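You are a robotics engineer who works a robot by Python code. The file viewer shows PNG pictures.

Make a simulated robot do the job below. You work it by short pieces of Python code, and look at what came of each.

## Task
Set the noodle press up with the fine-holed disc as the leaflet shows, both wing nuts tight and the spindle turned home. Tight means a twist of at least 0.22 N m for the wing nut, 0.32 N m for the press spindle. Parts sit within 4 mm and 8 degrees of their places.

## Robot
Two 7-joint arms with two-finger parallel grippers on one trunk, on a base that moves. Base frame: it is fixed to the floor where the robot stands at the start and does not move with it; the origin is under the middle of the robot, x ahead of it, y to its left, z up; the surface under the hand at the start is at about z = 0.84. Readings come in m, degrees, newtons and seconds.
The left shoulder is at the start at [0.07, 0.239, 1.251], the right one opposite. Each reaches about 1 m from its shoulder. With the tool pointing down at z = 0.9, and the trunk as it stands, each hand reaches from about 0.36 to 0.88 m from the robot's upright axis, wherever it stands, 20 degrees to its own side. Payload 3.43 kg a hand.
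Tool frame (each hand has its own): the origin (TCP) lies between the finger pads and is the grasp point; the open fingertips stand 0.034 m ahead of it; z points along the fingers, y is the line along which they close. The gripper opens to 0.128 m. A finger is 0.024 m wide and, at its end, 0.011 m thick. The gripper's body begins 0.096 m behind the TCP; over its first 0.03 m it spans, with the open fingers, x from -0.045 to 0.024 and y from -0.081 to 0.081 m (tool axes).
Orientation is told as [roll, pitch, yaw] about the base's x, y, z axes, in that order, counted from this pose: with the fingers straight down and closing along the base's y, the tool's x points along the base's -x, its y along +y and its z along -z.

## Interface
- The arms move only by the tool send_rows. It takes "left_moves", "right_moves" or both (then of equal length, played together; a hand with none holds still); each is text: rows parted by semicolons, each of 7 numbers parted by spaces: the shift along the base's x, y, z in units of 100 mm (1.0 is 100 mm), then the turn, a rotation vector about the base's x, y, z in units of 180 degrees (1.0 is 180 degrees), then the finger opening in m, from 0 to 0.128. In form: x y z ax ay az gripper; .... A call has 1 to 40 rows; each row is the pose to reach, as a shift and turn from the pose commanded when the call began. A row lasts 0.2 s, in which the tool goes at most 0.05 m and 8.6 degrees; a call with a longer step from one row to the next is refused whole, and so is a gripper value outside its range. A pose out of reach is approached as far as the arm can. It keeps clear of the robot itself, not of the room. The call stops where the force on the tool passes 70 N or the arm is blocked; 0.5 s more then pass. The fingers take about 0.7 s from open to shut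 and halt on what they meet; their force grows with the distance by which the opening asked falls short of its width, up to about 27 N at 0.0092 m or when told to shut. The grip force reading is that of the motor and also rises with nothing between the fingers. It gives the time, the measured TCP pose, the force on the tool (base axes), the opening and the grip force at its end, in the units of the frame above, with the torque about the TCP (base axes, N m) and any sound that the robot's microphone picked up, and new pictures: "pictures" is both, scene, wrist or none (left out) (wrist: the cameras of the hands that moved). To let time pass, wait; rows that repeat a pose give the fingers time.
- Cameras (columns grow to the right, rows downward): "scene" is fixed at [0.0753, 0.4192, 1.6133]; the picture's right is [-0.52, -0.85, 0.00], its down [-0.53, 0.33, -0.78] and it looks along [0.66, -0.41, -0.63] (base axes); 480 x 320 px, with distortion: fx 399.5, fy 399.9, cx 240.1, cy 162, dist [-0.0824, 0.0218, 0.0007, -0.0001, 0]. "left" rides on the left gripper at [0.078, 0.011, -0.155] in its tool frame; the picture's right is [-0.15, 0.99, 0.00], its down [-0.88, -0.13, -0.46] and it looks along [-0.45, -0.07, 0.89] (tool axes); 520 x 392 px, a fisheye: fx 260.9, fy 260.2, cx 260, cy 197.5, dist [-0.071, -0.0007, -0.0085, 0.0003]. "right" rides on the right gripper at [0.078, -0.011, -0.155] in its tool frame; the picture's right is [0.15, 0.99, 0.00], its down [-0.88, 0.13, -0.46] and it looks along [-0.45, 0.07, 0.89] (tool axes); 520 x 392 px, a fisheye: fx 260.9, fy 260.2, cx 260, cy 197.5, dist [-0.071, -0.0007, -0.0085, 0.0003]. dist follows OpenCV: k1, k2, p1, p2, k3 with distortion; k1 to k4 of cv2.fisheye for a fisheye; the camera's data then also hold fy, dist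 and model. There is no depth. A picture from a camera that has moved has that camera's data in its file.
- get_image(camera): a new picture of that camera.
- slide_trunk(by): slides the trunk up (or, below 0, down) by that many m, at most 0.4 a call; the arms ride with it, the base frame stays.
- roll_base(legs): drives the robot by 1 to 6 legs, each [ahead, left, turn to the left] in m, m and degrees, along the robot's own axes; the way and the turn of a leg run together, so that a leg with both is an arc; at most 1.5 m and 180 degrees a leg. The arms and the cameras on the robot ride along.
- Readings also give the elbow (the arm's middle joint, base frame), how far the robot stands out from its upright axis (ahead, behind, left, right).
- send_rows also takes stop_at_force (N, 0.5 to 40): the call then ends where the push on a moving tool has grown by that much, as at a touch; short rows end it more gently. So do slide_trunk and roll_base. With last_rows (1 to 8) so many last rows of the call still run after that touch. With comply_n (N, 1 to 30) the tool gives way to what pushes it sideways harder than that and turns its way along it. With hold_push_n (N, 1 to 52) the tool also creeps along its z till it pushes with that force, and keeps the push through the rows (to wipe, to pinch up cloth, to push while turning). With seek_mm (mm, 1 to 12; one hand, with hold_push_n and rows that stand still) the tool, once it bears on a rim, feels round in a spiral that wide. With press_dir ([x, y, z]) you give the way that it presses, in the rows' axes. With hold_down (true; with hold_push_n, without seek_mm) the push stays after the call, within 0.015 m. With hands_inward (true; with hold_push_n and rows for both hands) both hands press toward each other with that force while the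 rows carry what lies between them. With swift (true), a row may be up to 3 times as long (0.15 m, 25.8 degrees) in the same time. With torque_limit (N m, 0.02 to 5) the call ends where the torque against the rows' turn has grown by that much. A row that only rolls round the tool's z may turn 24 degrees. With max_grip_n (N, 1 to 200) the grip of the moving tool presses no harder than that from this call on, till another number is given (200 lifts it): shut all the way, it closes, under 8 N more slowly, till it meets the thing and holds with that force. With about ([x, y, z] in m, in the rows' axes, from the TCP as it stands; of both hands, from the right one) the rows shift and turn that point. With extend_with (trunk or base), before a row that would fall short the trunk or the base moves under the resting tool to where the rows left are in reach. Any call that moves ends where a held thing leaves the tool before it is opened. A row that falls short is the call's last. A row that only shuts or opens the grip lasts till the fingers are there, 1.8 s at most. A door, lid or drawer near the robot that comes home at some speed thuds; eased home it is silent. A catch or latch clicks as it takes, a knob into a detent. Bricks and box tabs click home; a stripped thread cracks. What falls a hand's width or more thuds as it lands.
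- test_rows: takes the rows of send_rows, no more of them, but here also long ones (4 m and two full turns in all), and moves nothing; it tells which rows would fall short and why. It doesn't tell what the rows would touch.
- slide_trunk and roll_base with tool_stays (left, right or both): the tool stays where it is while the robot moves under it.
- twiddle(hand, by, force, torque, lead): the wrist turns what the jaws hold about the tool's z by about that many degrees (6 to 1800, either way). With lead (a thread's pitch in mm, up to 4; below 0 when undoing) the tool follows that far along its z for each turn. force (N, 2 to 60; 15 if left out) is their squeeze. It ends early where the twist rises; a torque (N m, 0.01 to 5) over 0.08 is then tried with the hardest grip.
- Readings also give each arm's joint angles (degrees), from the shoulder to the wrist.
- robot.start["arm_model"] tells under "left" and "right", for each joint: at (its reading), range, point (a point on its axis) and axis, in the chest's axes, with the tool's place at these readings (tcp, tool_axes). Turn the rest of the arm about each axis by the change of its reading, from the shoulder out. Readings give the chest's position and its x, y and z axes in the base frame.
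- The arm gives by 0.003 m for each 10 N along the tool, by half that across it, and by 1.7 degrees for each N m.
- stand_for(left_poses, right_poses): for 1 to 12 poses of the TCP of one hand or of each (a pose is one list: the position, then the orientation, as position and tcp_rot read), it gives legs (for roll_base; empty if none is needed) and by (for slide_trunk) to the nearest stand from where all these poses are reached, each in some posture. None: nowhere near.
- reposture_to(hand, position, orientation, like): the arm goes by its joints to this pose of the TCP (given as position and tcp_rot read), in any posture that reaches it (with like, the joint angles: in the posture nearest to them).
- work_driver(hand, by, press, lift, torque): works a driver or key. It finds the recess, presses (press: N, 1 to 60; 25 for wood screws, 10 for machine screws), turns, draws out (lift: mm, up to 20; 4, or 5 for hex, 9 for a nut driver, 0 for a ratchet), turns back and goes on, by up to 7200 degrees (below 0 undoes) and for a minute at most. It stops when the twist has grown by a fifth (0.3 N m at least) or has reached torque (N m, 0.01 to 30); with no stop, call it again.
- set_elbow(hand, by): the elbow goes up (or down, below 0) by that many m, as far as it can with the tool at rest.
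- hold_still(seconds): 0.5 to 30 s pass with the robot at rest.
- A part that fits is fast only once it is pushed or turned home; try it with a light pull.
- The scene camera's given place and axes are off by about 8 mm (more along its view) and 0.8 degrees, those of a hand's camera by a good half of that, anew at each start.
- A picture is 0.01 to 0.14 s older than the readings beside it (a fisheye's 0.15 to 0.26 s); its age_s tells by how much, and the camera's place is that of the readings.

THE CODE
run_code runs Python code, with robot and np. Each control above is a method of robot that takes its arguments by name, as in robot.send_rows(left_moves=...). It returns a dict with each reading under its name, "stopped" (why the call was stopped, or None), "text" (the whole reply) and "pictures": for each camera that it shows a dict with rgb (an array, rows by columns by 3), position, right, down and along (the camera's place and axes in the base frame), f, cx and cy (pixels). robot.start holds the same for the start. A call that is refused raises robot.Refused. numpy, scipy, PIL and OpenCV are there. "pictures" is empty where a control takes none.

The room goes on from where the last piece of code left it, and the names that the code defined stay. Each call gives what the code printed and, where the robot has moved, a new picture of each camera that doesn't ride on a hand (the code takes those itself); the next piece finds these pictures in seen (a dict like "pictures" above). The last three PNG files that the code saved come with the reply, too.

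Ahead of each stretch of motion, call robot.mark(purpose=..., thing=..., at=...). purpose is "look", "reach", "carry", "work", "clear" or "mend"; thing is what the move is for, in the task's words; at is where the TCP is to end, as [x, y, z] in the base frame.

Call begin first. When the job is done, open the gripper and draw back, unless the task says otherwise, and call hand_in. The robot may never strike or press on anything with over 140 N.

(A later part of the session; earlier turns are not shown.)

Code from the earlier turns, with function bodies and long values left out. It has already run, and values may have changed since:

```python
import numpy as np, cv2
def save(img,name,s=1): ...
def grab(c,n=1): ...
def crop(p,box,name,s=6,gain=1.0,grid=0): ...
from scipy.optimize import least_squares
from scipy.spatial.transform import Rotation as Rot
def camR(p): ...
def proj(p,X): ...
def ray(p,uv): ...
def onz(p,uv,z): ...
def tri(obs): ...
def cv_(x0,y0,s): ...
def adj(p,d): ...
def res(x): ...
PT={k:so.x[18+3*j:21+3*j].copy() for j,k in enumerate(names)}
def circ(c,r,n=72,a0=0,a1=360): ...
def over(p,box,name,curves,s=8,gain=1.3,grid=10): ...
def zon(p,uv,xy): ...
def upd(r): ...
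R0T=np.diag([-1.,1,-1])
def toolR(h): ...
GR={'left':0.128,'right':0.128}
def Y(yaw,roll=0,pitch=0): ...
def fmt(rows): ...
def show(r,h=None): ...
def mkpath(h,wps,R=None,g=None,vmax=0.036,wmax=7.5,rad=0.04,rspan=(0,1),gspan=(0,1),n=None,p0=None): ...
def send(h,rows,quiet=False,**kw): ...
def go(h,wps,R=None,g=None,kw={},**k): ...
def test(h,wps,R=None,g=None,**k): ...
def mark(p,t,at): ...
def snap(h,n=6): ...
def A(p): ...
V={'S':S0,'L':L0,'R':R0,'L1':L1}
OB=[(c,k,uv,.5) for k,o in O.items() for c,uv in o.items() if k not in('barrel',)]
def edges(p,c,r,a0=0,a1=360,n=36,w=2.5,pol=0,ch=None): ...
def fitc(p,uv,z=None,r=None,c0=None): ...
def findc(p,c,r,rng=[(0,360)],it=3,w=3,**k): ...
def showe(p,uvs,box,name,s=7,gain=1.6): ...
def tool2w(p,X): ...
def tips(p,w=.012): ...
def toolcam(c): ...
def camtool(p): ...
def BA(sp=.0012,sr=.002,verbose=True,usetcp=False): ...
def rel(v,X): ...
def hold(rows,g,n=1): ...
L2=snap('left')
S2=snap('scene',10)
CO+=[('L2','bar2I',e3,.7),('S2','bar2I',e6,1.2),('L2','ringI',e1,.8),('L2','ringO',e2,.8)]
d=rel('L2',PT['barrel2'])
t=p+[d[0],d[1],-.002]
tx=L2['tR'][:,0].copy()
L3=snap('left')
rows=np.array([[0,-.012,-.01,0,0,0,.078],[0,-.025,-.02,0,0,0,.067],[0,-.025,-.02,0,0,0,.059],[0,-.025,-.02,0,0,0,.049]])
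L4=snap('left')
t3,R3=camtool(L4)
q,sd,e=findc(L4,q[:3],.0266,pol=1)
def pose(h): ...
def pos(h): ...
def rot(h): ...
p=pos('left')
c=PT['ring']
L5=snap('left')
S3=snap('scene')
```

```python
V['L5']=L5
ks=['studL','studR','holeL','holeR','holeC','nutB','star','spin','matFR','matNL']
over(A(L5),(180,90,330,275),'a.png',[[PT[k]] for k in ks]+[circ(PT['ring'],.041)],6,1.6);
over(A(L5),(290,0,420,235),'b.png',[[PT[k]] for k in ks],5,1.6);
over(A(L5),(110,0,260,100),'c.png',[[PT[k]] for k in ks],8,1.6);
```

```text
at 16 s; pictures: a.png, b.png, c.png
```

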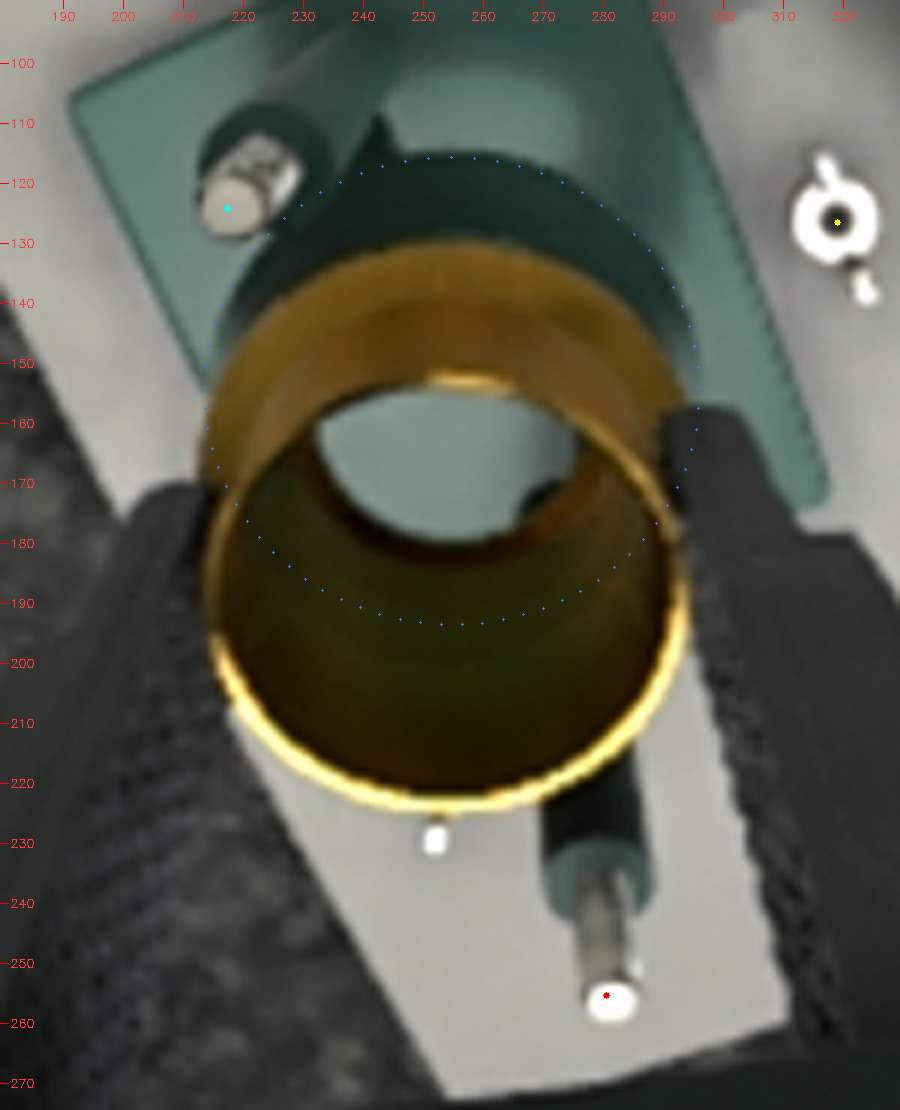

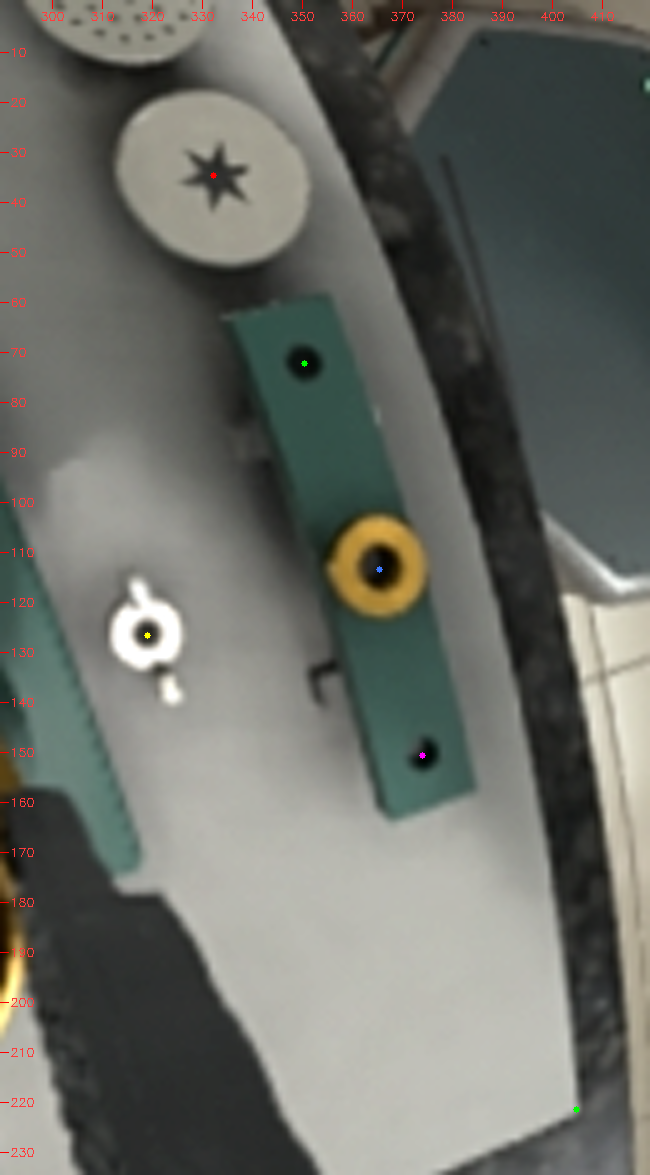

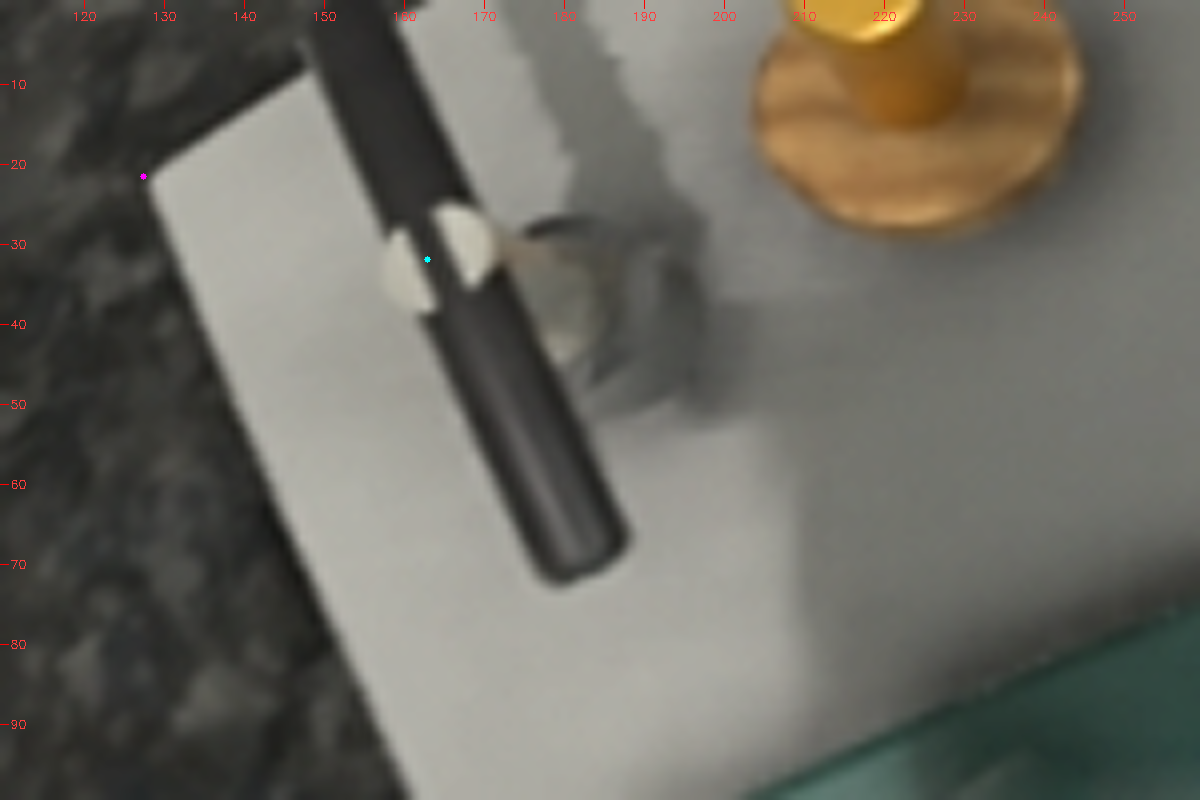

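```python
a_=cv_(180,90,6); b_=cv_(290,0,5); c_=cv_(110,0,8)
for k,uv,s in [('studR',a_(231,208),.4),('studL',a_(611,1001),.4),('nutB',a_(836,220),.3),('star',b_(215,177),.4),('holeR',b_(304,362),.3),('holeC',b_(379,566),.3),('holeL',b_(422,754),.3),('matNL',b_(580,1112),.6),('matFR',c_(148,178),.5),('spin',c_(438,258),.4)]: OB.append(('L5',k,uv,s))
q2,sd,e2=findc(L5,PT['ring'],.041,[(-160,-30)]); print(q2,sd); CO.append(('L5','ringO',e2,.7))
BA(sp=.0007,sr=.0015)
t5,R5=camtool(L5)
q,sd,e=findc(L5,t5+R5@[-.0009,0,.0114],.0266,pol=1); hb=(q[:3]-t5)@R5; print(q,sd,hb)
print('ring from tcp',rel('L5',PT['ring']),'barrel axis from tcp',R5@hb,R5@(hb+[0,0,.07]))
```

```text
[0.7115 0.0576 0.9363 0.0389] 0.0006484650022718835
cost 55.78958362067953 outl [('S', 'studR', array([ 0.2, -1.1]))] tip [-0.0004  0.0011]
S [ 0.0003 -0.0024 -0.0071 -0.0017 -0.0073 -0.0059]
L [ 0.0046  0.0009  0.0011 -0.0036 -0.0028 -0.004 ]
R [-0.0025  0.0026  0.0009  0.0025  0.0033 -0.0008]
L dpos [-0.     -0.0003  0.0006] drot [0.0005 0.0011 0.0002] tcpread-camtcp [ 0.0003 -0.0003  0.    ]
R dpos [ 0.0001  0.0001 -0.0003] drot [0.0001 0.     0.0001] tcpread-camtcp [-0.0005 -0.0008  0.0001]
L1 dpos [-0.0002  0.0009 -0.0002] drot [-0.0007 -0.0008  0.0001] tcpread-camtcp [-0.0026  0.0019  0.0008]
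L2 dpos [-0.0002 -0.0006 -0.0001] drot [ 0.0002  0.0001 -0.0006] tcpread-camtcp [-0.0021  0.0008  0.0008]
L5 dpos [ 0.0002 -0.     -0.0001] drot [-0.0002 -0.0002  0.0001] tcpread-camtcp [0. 0. 0.]
{'barrel': [0.6425, 0.2217, 0.9218], 'barrel2': [0.5668, 0.1648, 0.9214], 'baseNL': [0.6463, 0.1273, 0.8591], 'baseNR': [0.6623, -0.0186, 0.8601], 'fine': [0.5898, -0.1086, 0.8685], 'holeC': [0.5706, 0.0571, 0.8813], 'holeL': [0.5644, 0.1108, 0.8754], 'holeR': [0.5764, 0.0034, 0.8753], 'matFL': [0.7808, 0.2952, 0.8495], 'matFR': [0.8333, -0.1717, 0.8494], 'matNL': [0.502, 0.2646, 0.8493], 'matNR': [0.5562, -0.2021, 0.8493], 'nutA': [0.7475, 0.1726, 0.8614], 'nutB': [0.6303, 0.0661, 0.8614], 'plung': [0.7012, -0.1142, 0.9267], 'ring': [0.7119, 0.061, 0.9365], 'slot': [0.5963, -0.168, 0.8686], 'spin': [0.7591, -0.0941, 0.9362], 'star': [0.5834, -0.0487, 0.8694], 'studL': [0.7058, 0.1149, 1.0278], 'studR': [0.7179, 0.0075, 1.0277]}
{'bar2I': np.float64(0.0268), 'barI': np.float64(0.0263), 'barO': np.float64(0.0288), 'ringI': np.float64(0.0287), 'ringO': np.float64(0.0412)}
[0.7116 0.0611 1.016  0.0269] 0.0003380077835023459 [-0.0007  0.      0.0114]
ring from tcp [ 0.0002  0.0006 -0.0908] barrel axis from tcp [ 0.0001  0.0007 -0.0114] [ 0.0002  0.0004 -0.0814]
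at 16 s; pictures: none, as the robot has not moved
```

```python
def line(d,n,g,rv=(0,0,0)):
    u=np.arange(1,n+1)/n; return np.c_[np.outer(u,d)*10,np.outer(u,rv)/180,np.full(n,g)]
r=send('left',line([0,0,-.048],10,GR['left']),stop_at_force=5)
L6=snap('left'); print(L6['tp']); crop(L6,(130,70,400,300),'a.png',4,1.8,10);
S3=snap('scene'); crop(S3,(170,120,290,250),'b.png',7,1.6,10);
```

```text
t 17.9 stopped: stopped in row 5 (left hand): the force on the tool changed by as much as was asked; the commanded pose now lies on the row's line, as far along as the tool got
  left position=[0.7119, 0.0611, 1.0148] tcp_rot=[0.0, -0.1, 82.3] wrist_force=[1.2, 1.7, -1.4] moment=[0.13, -0.05, 0.01] opening=0.0557 grasp_force=15.9 joint angles=[90.9, 15.6, -91.0, 71.9, -89.3, 89.4, -41.4]
   left joints allow a turn about the tool's z of [130.0, -210.0]
   stopped in row 5 (left hand) the force on the tool changed by as much as was asked; the commanded pose now lies on the row's line, as far along as the tool got
[0.7126 0.0598 1.0142]
at 18 s; pictures: scene, a.png, b.png
```

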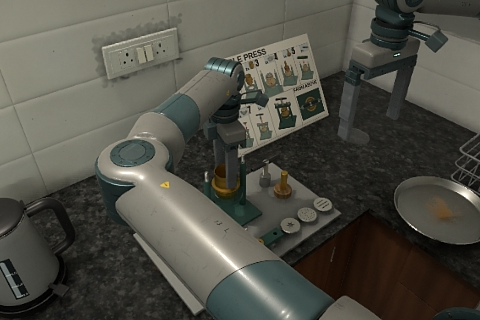

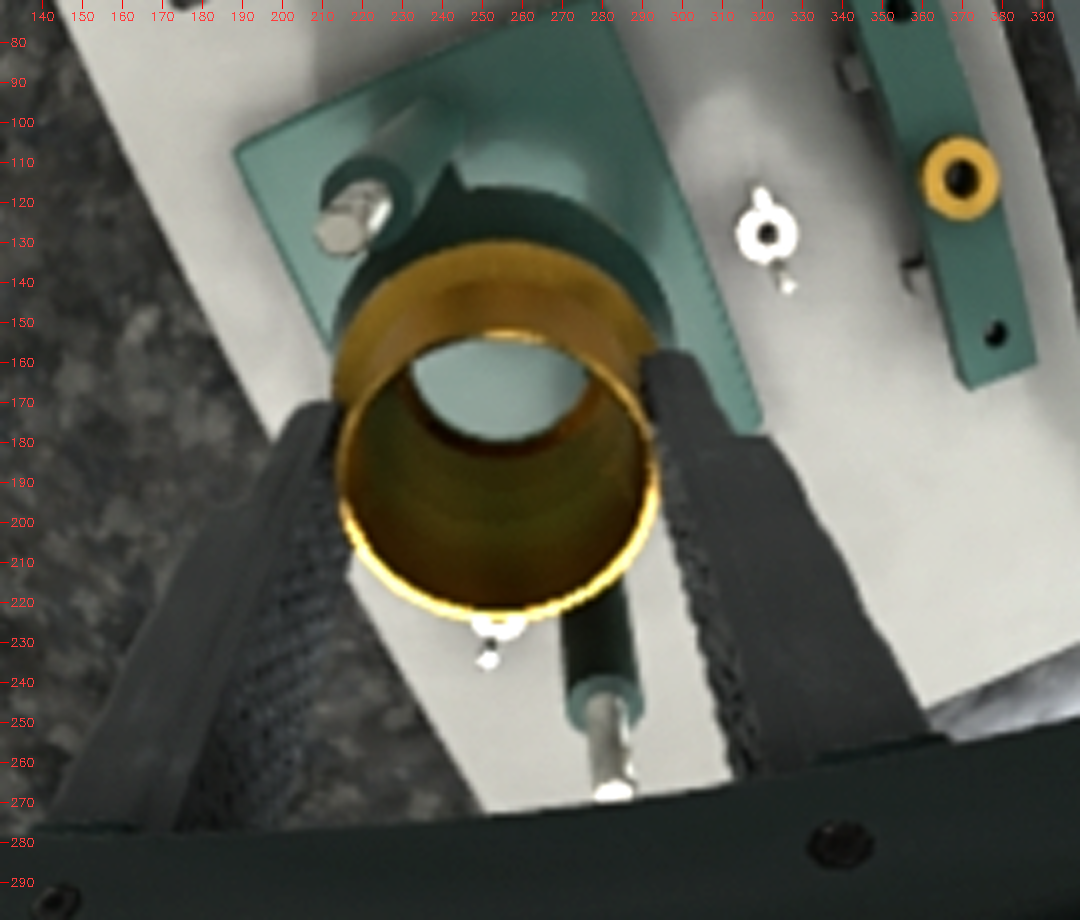

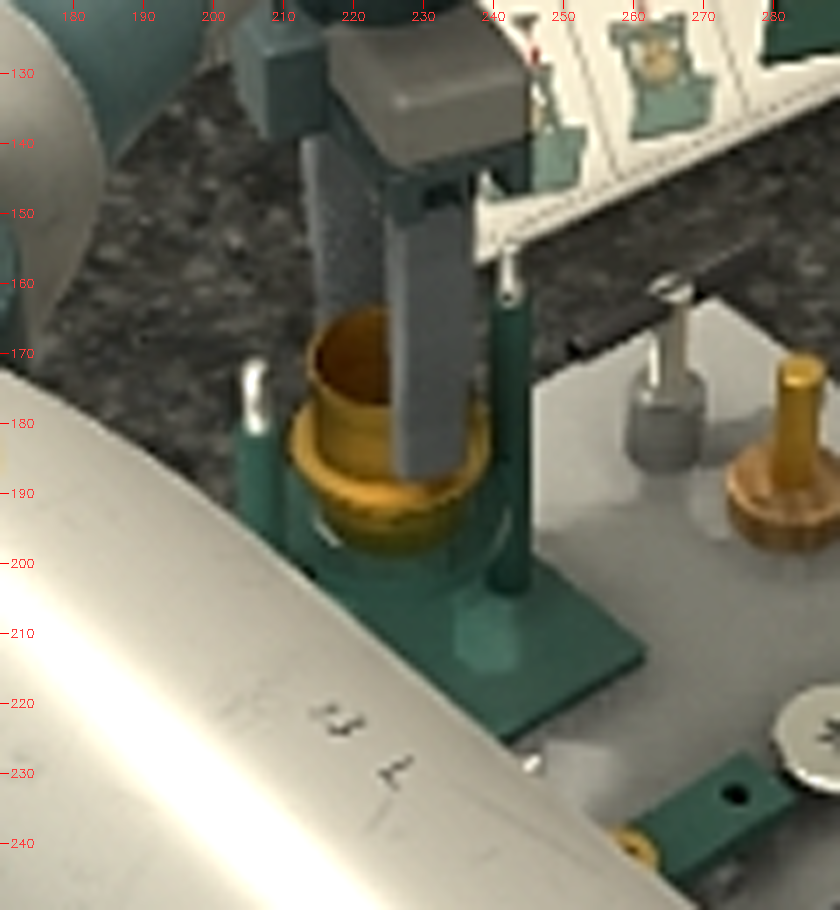

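```python
rows=line([0,0,-.034],9,GR['left']); rows[:,0]=.002; rows[:,1]=.012; rows=np.vstack([[.002,.012,-.005,0,0,0,GR['left']],rows])
r=send('left',rows,stop_at_force=9)
L6=snap('left'); print(L6['tp']); crop(L6,(130,70,400,300),'a.png',4,1.8,10);
S3=snap('scene'); crop(S3,(170,120,290,250),'b.png',7,1.6,10);
```

```text
t 19.3 stopped: stopped in row 5 (left hand): the force on the tool changed by as much as was asked; the commanded pose now lies on the row's line, as far along as the tool got
  left position=[0.7113, 0.0636, 1.0118] tcp_rot=[0.1, 0.0, 82.3] wrist_force=[0.5, 3.1, -2.6] moment=[0.25, -0.02, 0.02] opening=0.0557 grasp_force=16.1 joint angles=[90.7, 15.8, -91.0, 71.9, -89.2, 89.3, -41.6]
   left joints allow a turn about the tool's z of [130.0, -210.0]
   stopped in row 5 (left hand) the force on the tool changed by as much as was asked; the commanded pose now lies on the row's line, as far along as the tool got
[0.7119 0.0614 1.0126]
at 19 s; pictures: scene, a.png, b.png
```

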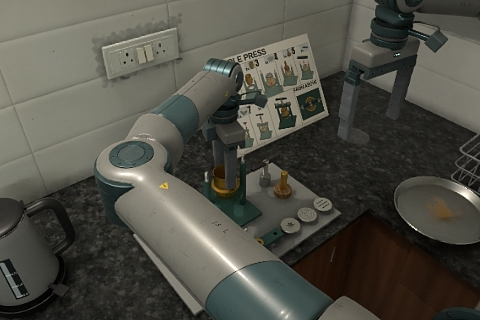

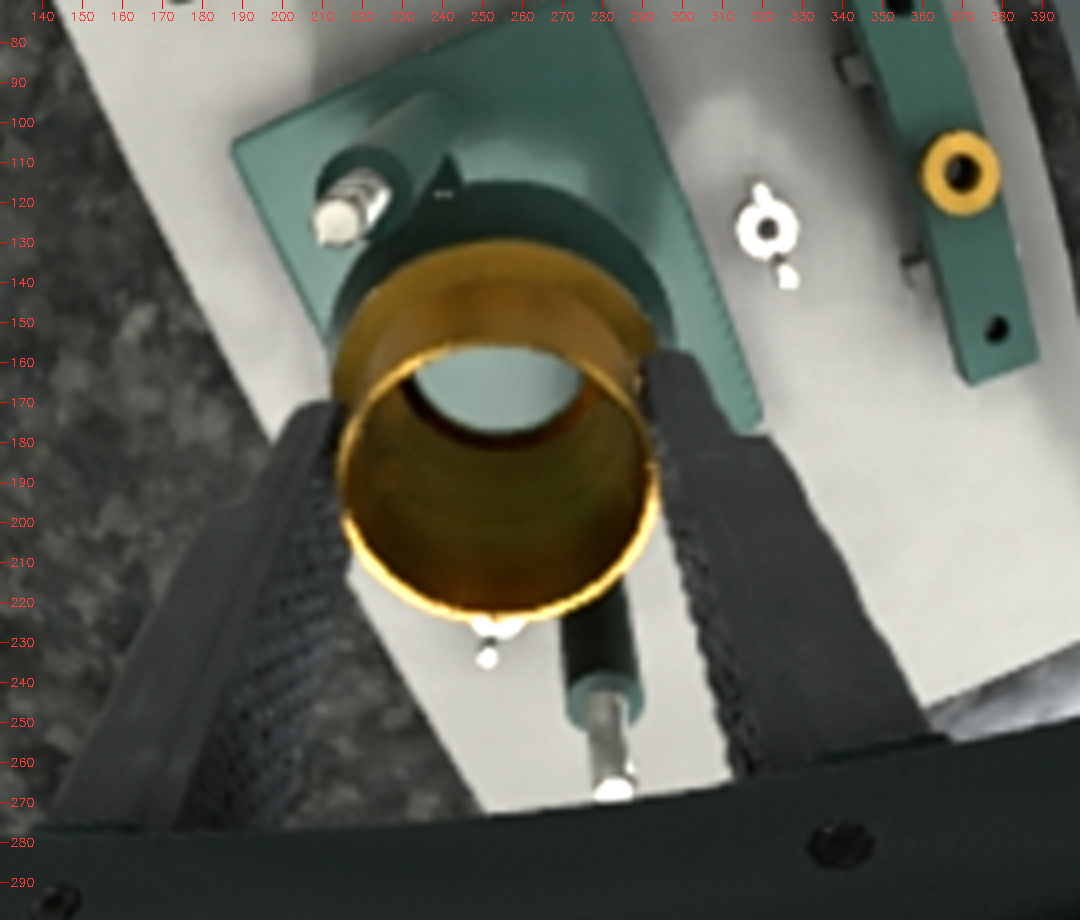

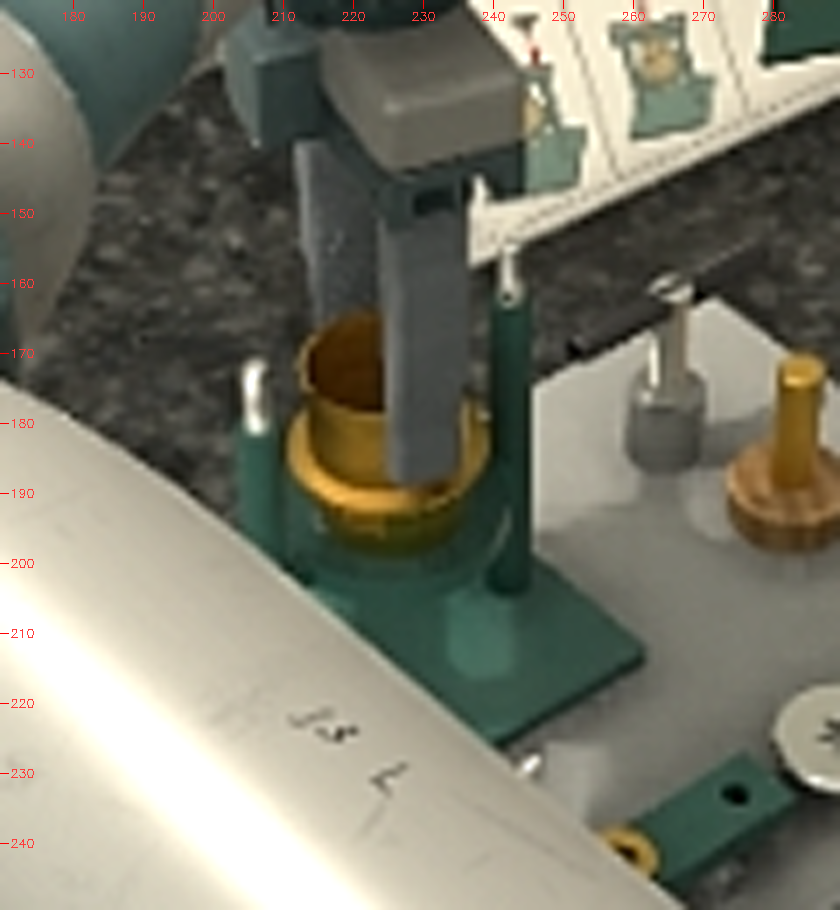

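```python
def circ3(c,ax,r,n=72,a0=0,a1=360):
    ax=np.array(ax,float); ax/=np.linalg.norm(ax); u=np.array([1.,0,0])-ax[0]*ax; u/=np.linalg.norm(u); v=np.cross(ax,u)
    a=np.radians(np.linspace(a0,a1,n)); return np.array(c)+r*(np.outer(np.cos(a),u)+np.outer(np.sin(a),v))
def fitaxis(p,sets,c0,free_z=True):
    pa=A(p); o=pa['position']; rays=[ray(pa,uv) for uv,_,_ in sets]
    def f(x):
        ax=np.array([x[3],x[4],1.]); ax/=np.linalg.norm(ax); out=[]
        for d,(uv,h,r) in zip(rays,sets):
            c=x[:3]+ax*h; X=o+d*(((c-o)@ax)/(d@ax))[:,None]; out.append(np.linalg.norm(X-c,axis=1)-r)
        if not free_z: out.append([(x[2]-c0[2])*10])
        return np.concatenate(out)
    s=least_squares(f,np.r_[c0,0,0],loss='soft_l1',f_scale=.0003); return s.x,np.std(s.fun)
for nm,p in (('L4',L4),('L5',L5),('L6',L6)):
    t,Rr=camtool(p); top=t+Rr@hb; yaw=np.degrees(np.arctan2(-Rr[1,0],-Rr[0,0]))
    qa,sa,ea=findc(p,top,.0267,[(yaw-130,yaw+130)],pol=1)
    qb,sb,eb=findc(p,top+[0,0,-.068],.0208,[(yaw-60,yaw+60)],pol=-1,it=1)
    qc,sc,ec=findc(p,top+[0,0,-.0375],.0355,[(yaw+110,yaw+250)],it=1)
    x,sd=fitaxis(p,[(ea,0,.0267),(eb,-.068,.0208),(ec,-.0375,.0355)],top)
    print(nm,x[:3],np.degrees(x[3:]),sd,'foot',x[:3]-.065*np.r_[x[3:],1],'tcp',t)
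ks=['studL','studR','holeL','holeR','holeC','nutB']
over(A(L6),(180,90,330,275),'a.png',[[PT[k]] for k in ks]+[circ(PT['ring'],.0412)],6,2.2);
S3=snap('scene',16)
c=PT['ring']
over(A(S3),(200,155,250,215),'b.png',[circ(c,.029),circ(c,.041)],16,2.6);
crop(S2,(195,235,245,290),'c.png',16,2.4,10);
```

```text
L4 [0.5671 0.1641 0.9224] [-0.8705 -1.0143] 0.00025798888798377935 foot [0.5681 0.1652 0.8574] tcp [0.5671 0.1639 0.9327]
L5 [0.7115 0.0613 1.0164] [-0.2542  0.5955] 0.0004426105845389117 foot [0.7118 0.0606 0.9514] tcp [0.7115 0.0605 1.0274]
L6 [0.7119 0.0632 1.0026] [0.3581 2.981 ] 0.00018159823196758158 foot [0.7115 0.0598 0.9376] tcp [0.7119 0.0614 1.0126]
at 19 s; pictures: a.png, b.png, c.png
```

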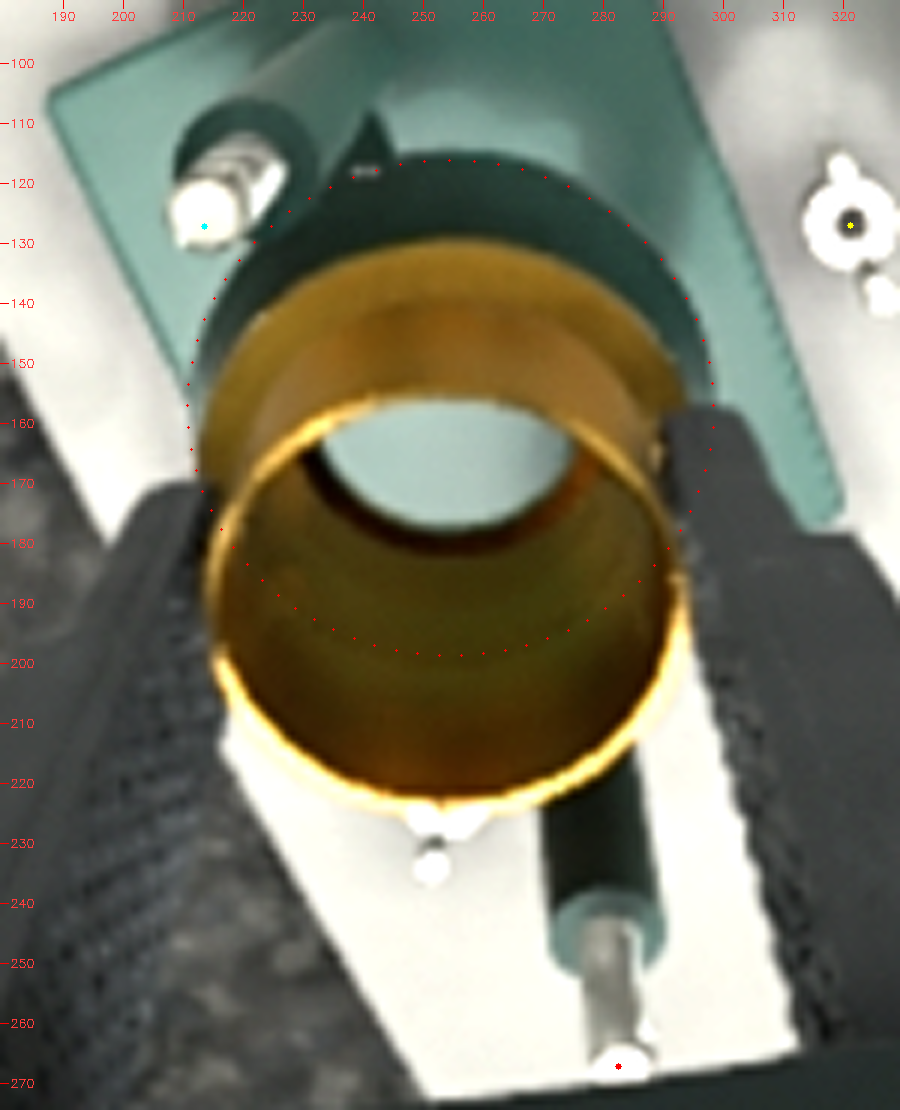

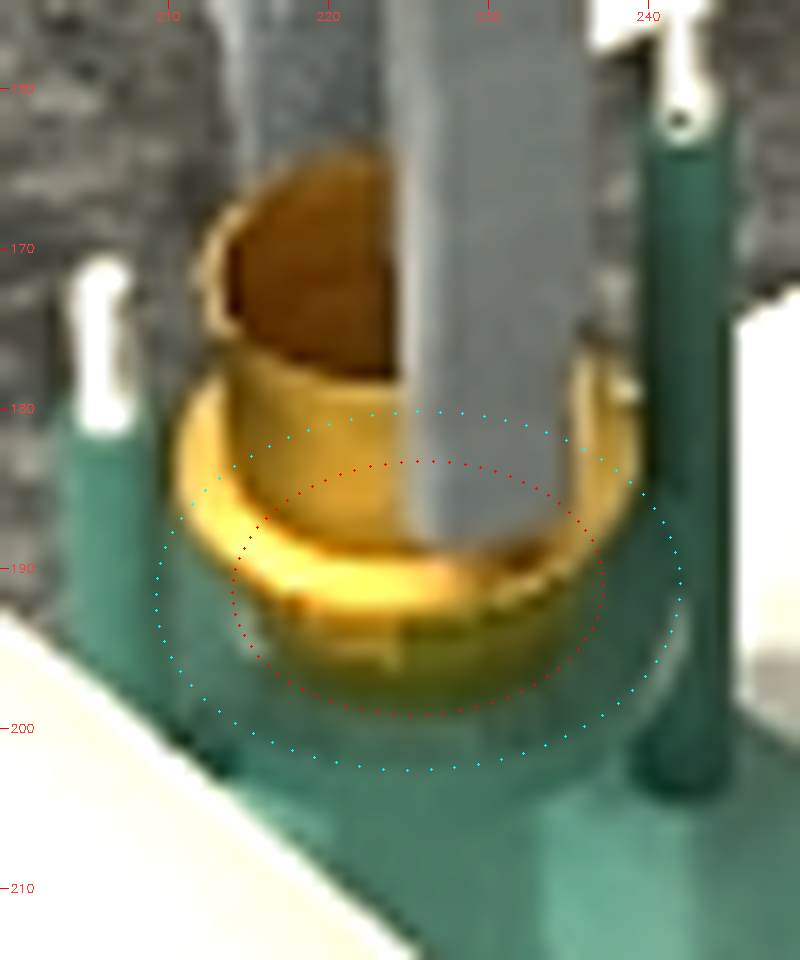

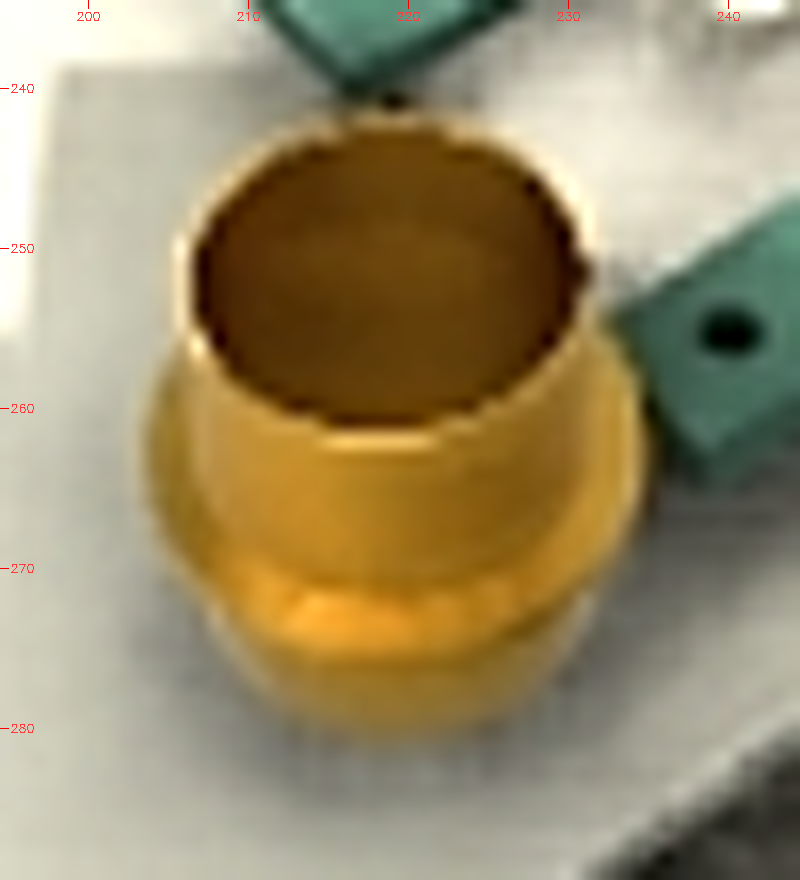

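```python
mark('mend','barrel',[.712,.059,.987])
r=send('left',line([0.0002,-.0022,.002],3,.044,(3.4,-.45,0)),max_grip_n=200)
L7=snap('left')
def barpose(p,top=None):
    t,Rr=camtool(p); top=t+Rr@hb if top is None else top; yaw=np.degrees(np.arctan2(-Rr[1,0],-Rr[0,0]))
    qa,sa,ea=findc(p,top,.0267,[(yaw-130,yaw+130)],pol=1)
    qb,sb,eb=findc(p,qa[:3]+[0,0,-.068],.0208,[(yaw-60,yaw+60)],pol=-1,it=1)
    qc,sc,ec=findc(p,qa[:3]+[0,0,-.0375],.0355,[(yaw+110,yaw+250)],it=1)
    x,sd=fitaxis(p,[(ea,0,.0267),(eb,-.068,.0208),(ec,-.0375,.0355)],top)
    print(x[:3],np.degrees(x[3:]),sd,'foot',x[:3]-.065*np.r_[x[3:],1],'tcp',t); return x
x=barpose(L7)
over(A(L7),(180,90,330,275),'a.png',[[PT[k]] for k in ks]+[circ(PT['ring'],.0412),circ(x[:3],.0267),circ(x[:3]+[0,0,-.068],.0208),circ(x[:3]+[0,0,-.0375],.0355)],6,2.2);
x4=barpose(L4)
over(A(L4),(180,90,330,275),'b.png',[circ(x4[:3],.0267),circ(x4[:3]+[0,0,-.068],.0208),circ(x4[:3]+[0,0,-.0375],.0355)],6,2.2);
```

```text
t 20.3 stopped: None
  left position=[0.7115, 0.0598, 1.0144] tcp_rot=[0.1, -3.3, 82.4] wrist_force=[0.0, 0.8, -2.7] moment=[-0.02, -0.01, -0.04] opening=0.0555 grasp_force=26.3 joint angles=[91.6, 13.9, -92.3, 70.9, -90.2, 91.1, -40.8]
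   left joints allow a turn about the tool's z of [130.0, -210.0]
[0.7119 0.0608 1.0037] [-0.6617  0.2263] 0.000536439192895353 foot [0.7127 0.0606 0.9387] tcp [0.7119 0.0582 1.014 ]
[0.5672 0.1641 0.9223] [-0.8713 -0.9925] 0.00024376420374734985 foot [0.5682 0.1652 0.8573] tcp [0.5671 0.1639 0.9327]
at 20 s; pictures: scene, a.png, b.png
```

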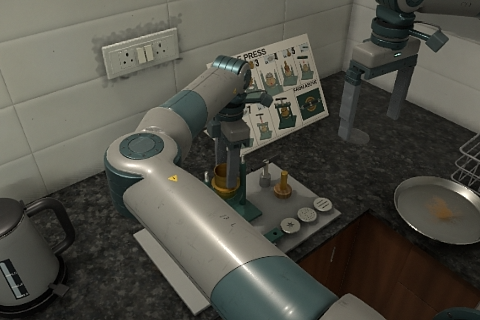

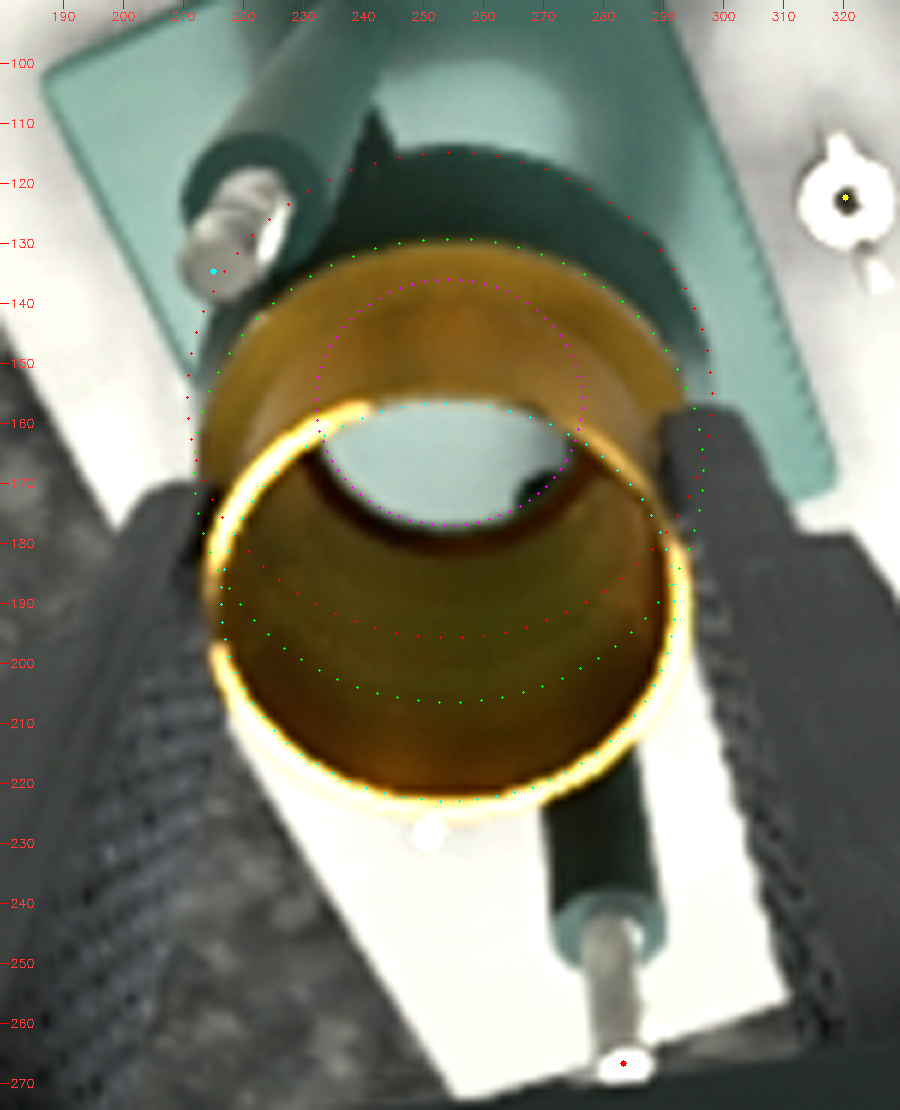

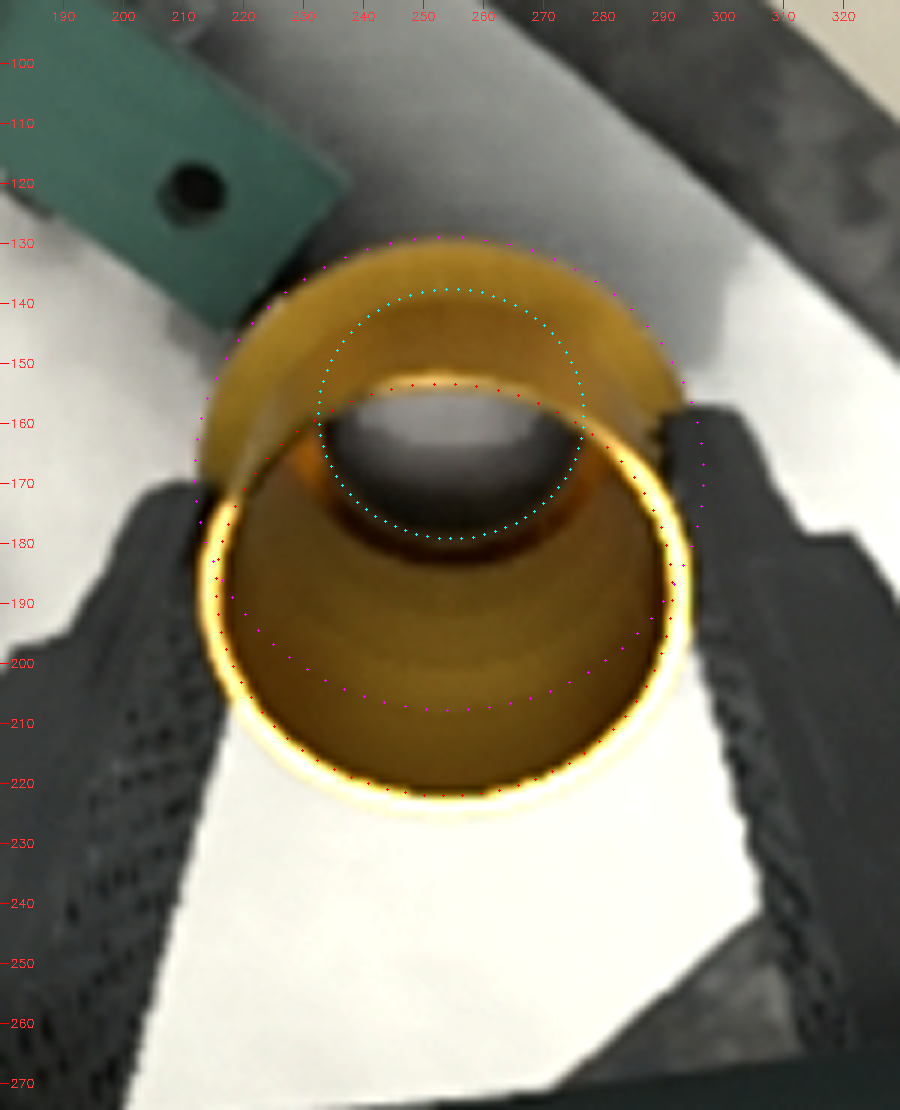

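```python
mark('carry','barrel',[.712,.059,.987])
g=GR['left']
rows=line([0,0,-.035],10,g); rows[:,1]=.003; rows[:,3]=1.3/180
pre=line([0,.0003,0],2,g,(1.3,0,0))
r=send('left',np.vstack([pre,rows]),stop_at_force=9)
L7=snap('left'); x=barpose(L7,L7['tp']+[0,.003,-.0105])
crop(L7,(130,70,400,300),'a.png',4,1.8,10);
S3=snap('scene'); crop(S3,(170,120,290,250),'b.png',7,1.6,10);
```

```text
t 21.9 stopped: stopped in row 6 (left hand): the force on the tool changed by as much as was asked; the commanded pose now lies on the row's line, as far along as the tool got
  left position=[0.7108, 0.0592, 1.0124] tcp_rot=[0.2, -4.3, 82.4] wrist_force=[-1.2, -2.8, -2.8] moment=[-0.16, 0.03, 0.0] opening=0.0555 grasp_force=26.4 joint angles=[91.6, 13.4, -92.8, 70.5, -90.5, 91.6, -40.6]
   left joints allow a turn about the tool's z of [130.0, -210.0]
   stopped in row 6 (left hand) the force on the tool changed by as much as was asked; the commanded pose now lies on the row's line, as far along as the tool got
[0.7118 0.0611 1.0012] [-0.6186 -1.2079] 0.0004971633115624077 foot [0.7125 0.0625 0.9362] tcp [0.7116 0.0583 1.0117]
at 22 s; pictures: scene, a.png, b.png
```

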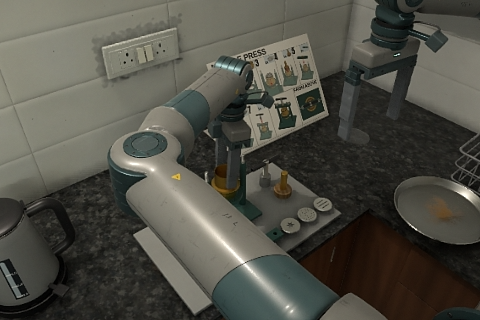

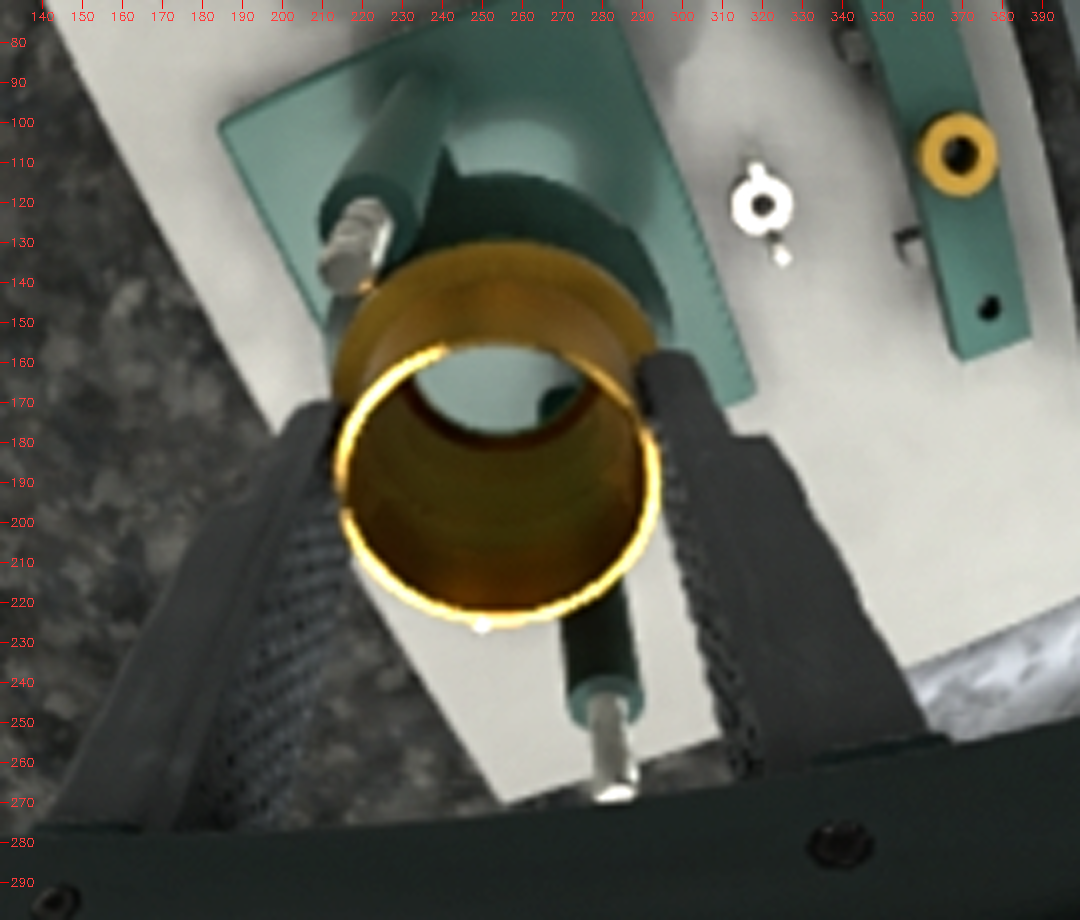

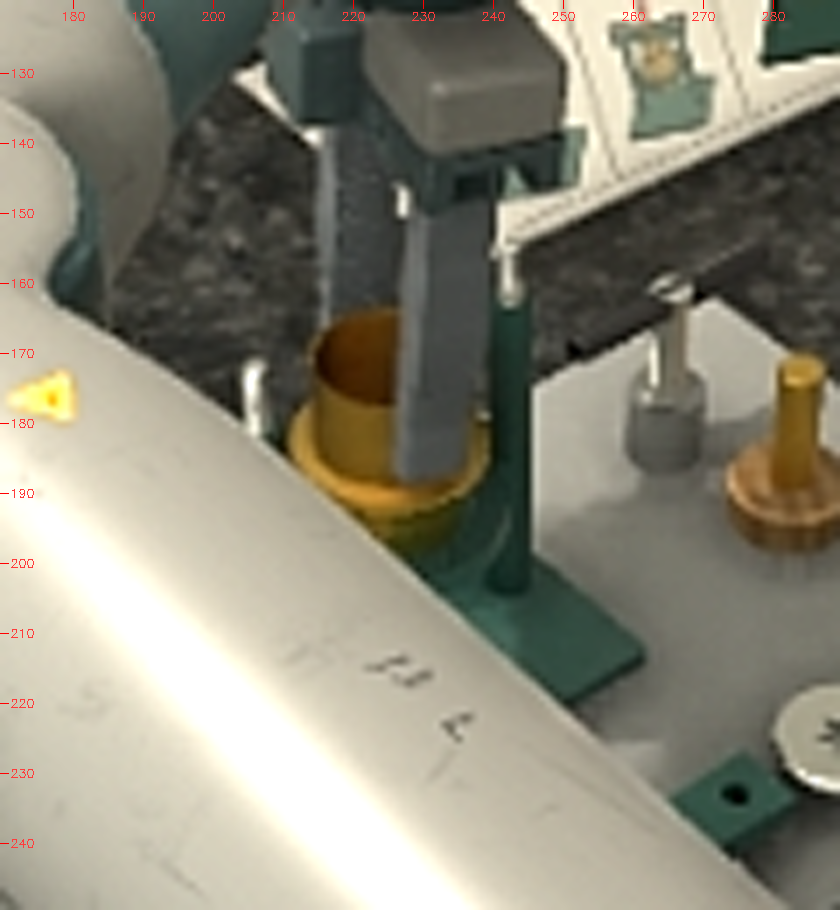

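```python
mark('carry','barrel',[.712,.057,.985])
rows=line([0,0,-.034],10,g); rows[:,1]=-.014; rows[:,0]=-.003
pre=line([-.0003,-.0014,0.0003],2,g)
r=send('left',np.vstack([pre,rows]),stop_at_force=13)
L7=snap('left'); x=barpose(L7,L7['tp']+[0,.003,-.0105])
crop(L7,(130,70,400,300),'a.png',4,1.8,10);
S3=snap('scene'); crop(S3,(170,120,290,250),'b.png',7,1.6,10);
```

```text
t 23.7 stopped: stopped in row 6 (left hand): the force on the tool changed by as much as was asked; the commanded pose now lies on the row's line, as far along as the tool got
  left position=[0.7117, 0.0584, 1.011] tcp_rot=[0.4, -4.4, 82.1] wrist_force=[-1.3, -2.2, -3.2] moment=[0.03, -0.02, -0.01] opening=0.0557 grasp_force=26.6 joint angles=[91.4, 13.2, -92.9, 70.4, -90.6, 91.4, -40.8]
   left joints allow a turn about the tool's z of [130.0, -210.0]
   stopped in row 6 (left hand) the force on the tool changed by as much as was asked; the commanded pose now lies on the row's line, as far along as the tool got
[0.712  0.0581 1.0004] [-1.2385 -2.1493] 0.0006712056025657444 foot [0.7134 0.0605 0.9354] tcp [0.712  0.0561 1.0101]
at 24 s; pictures: scene, a.png, b.png
```

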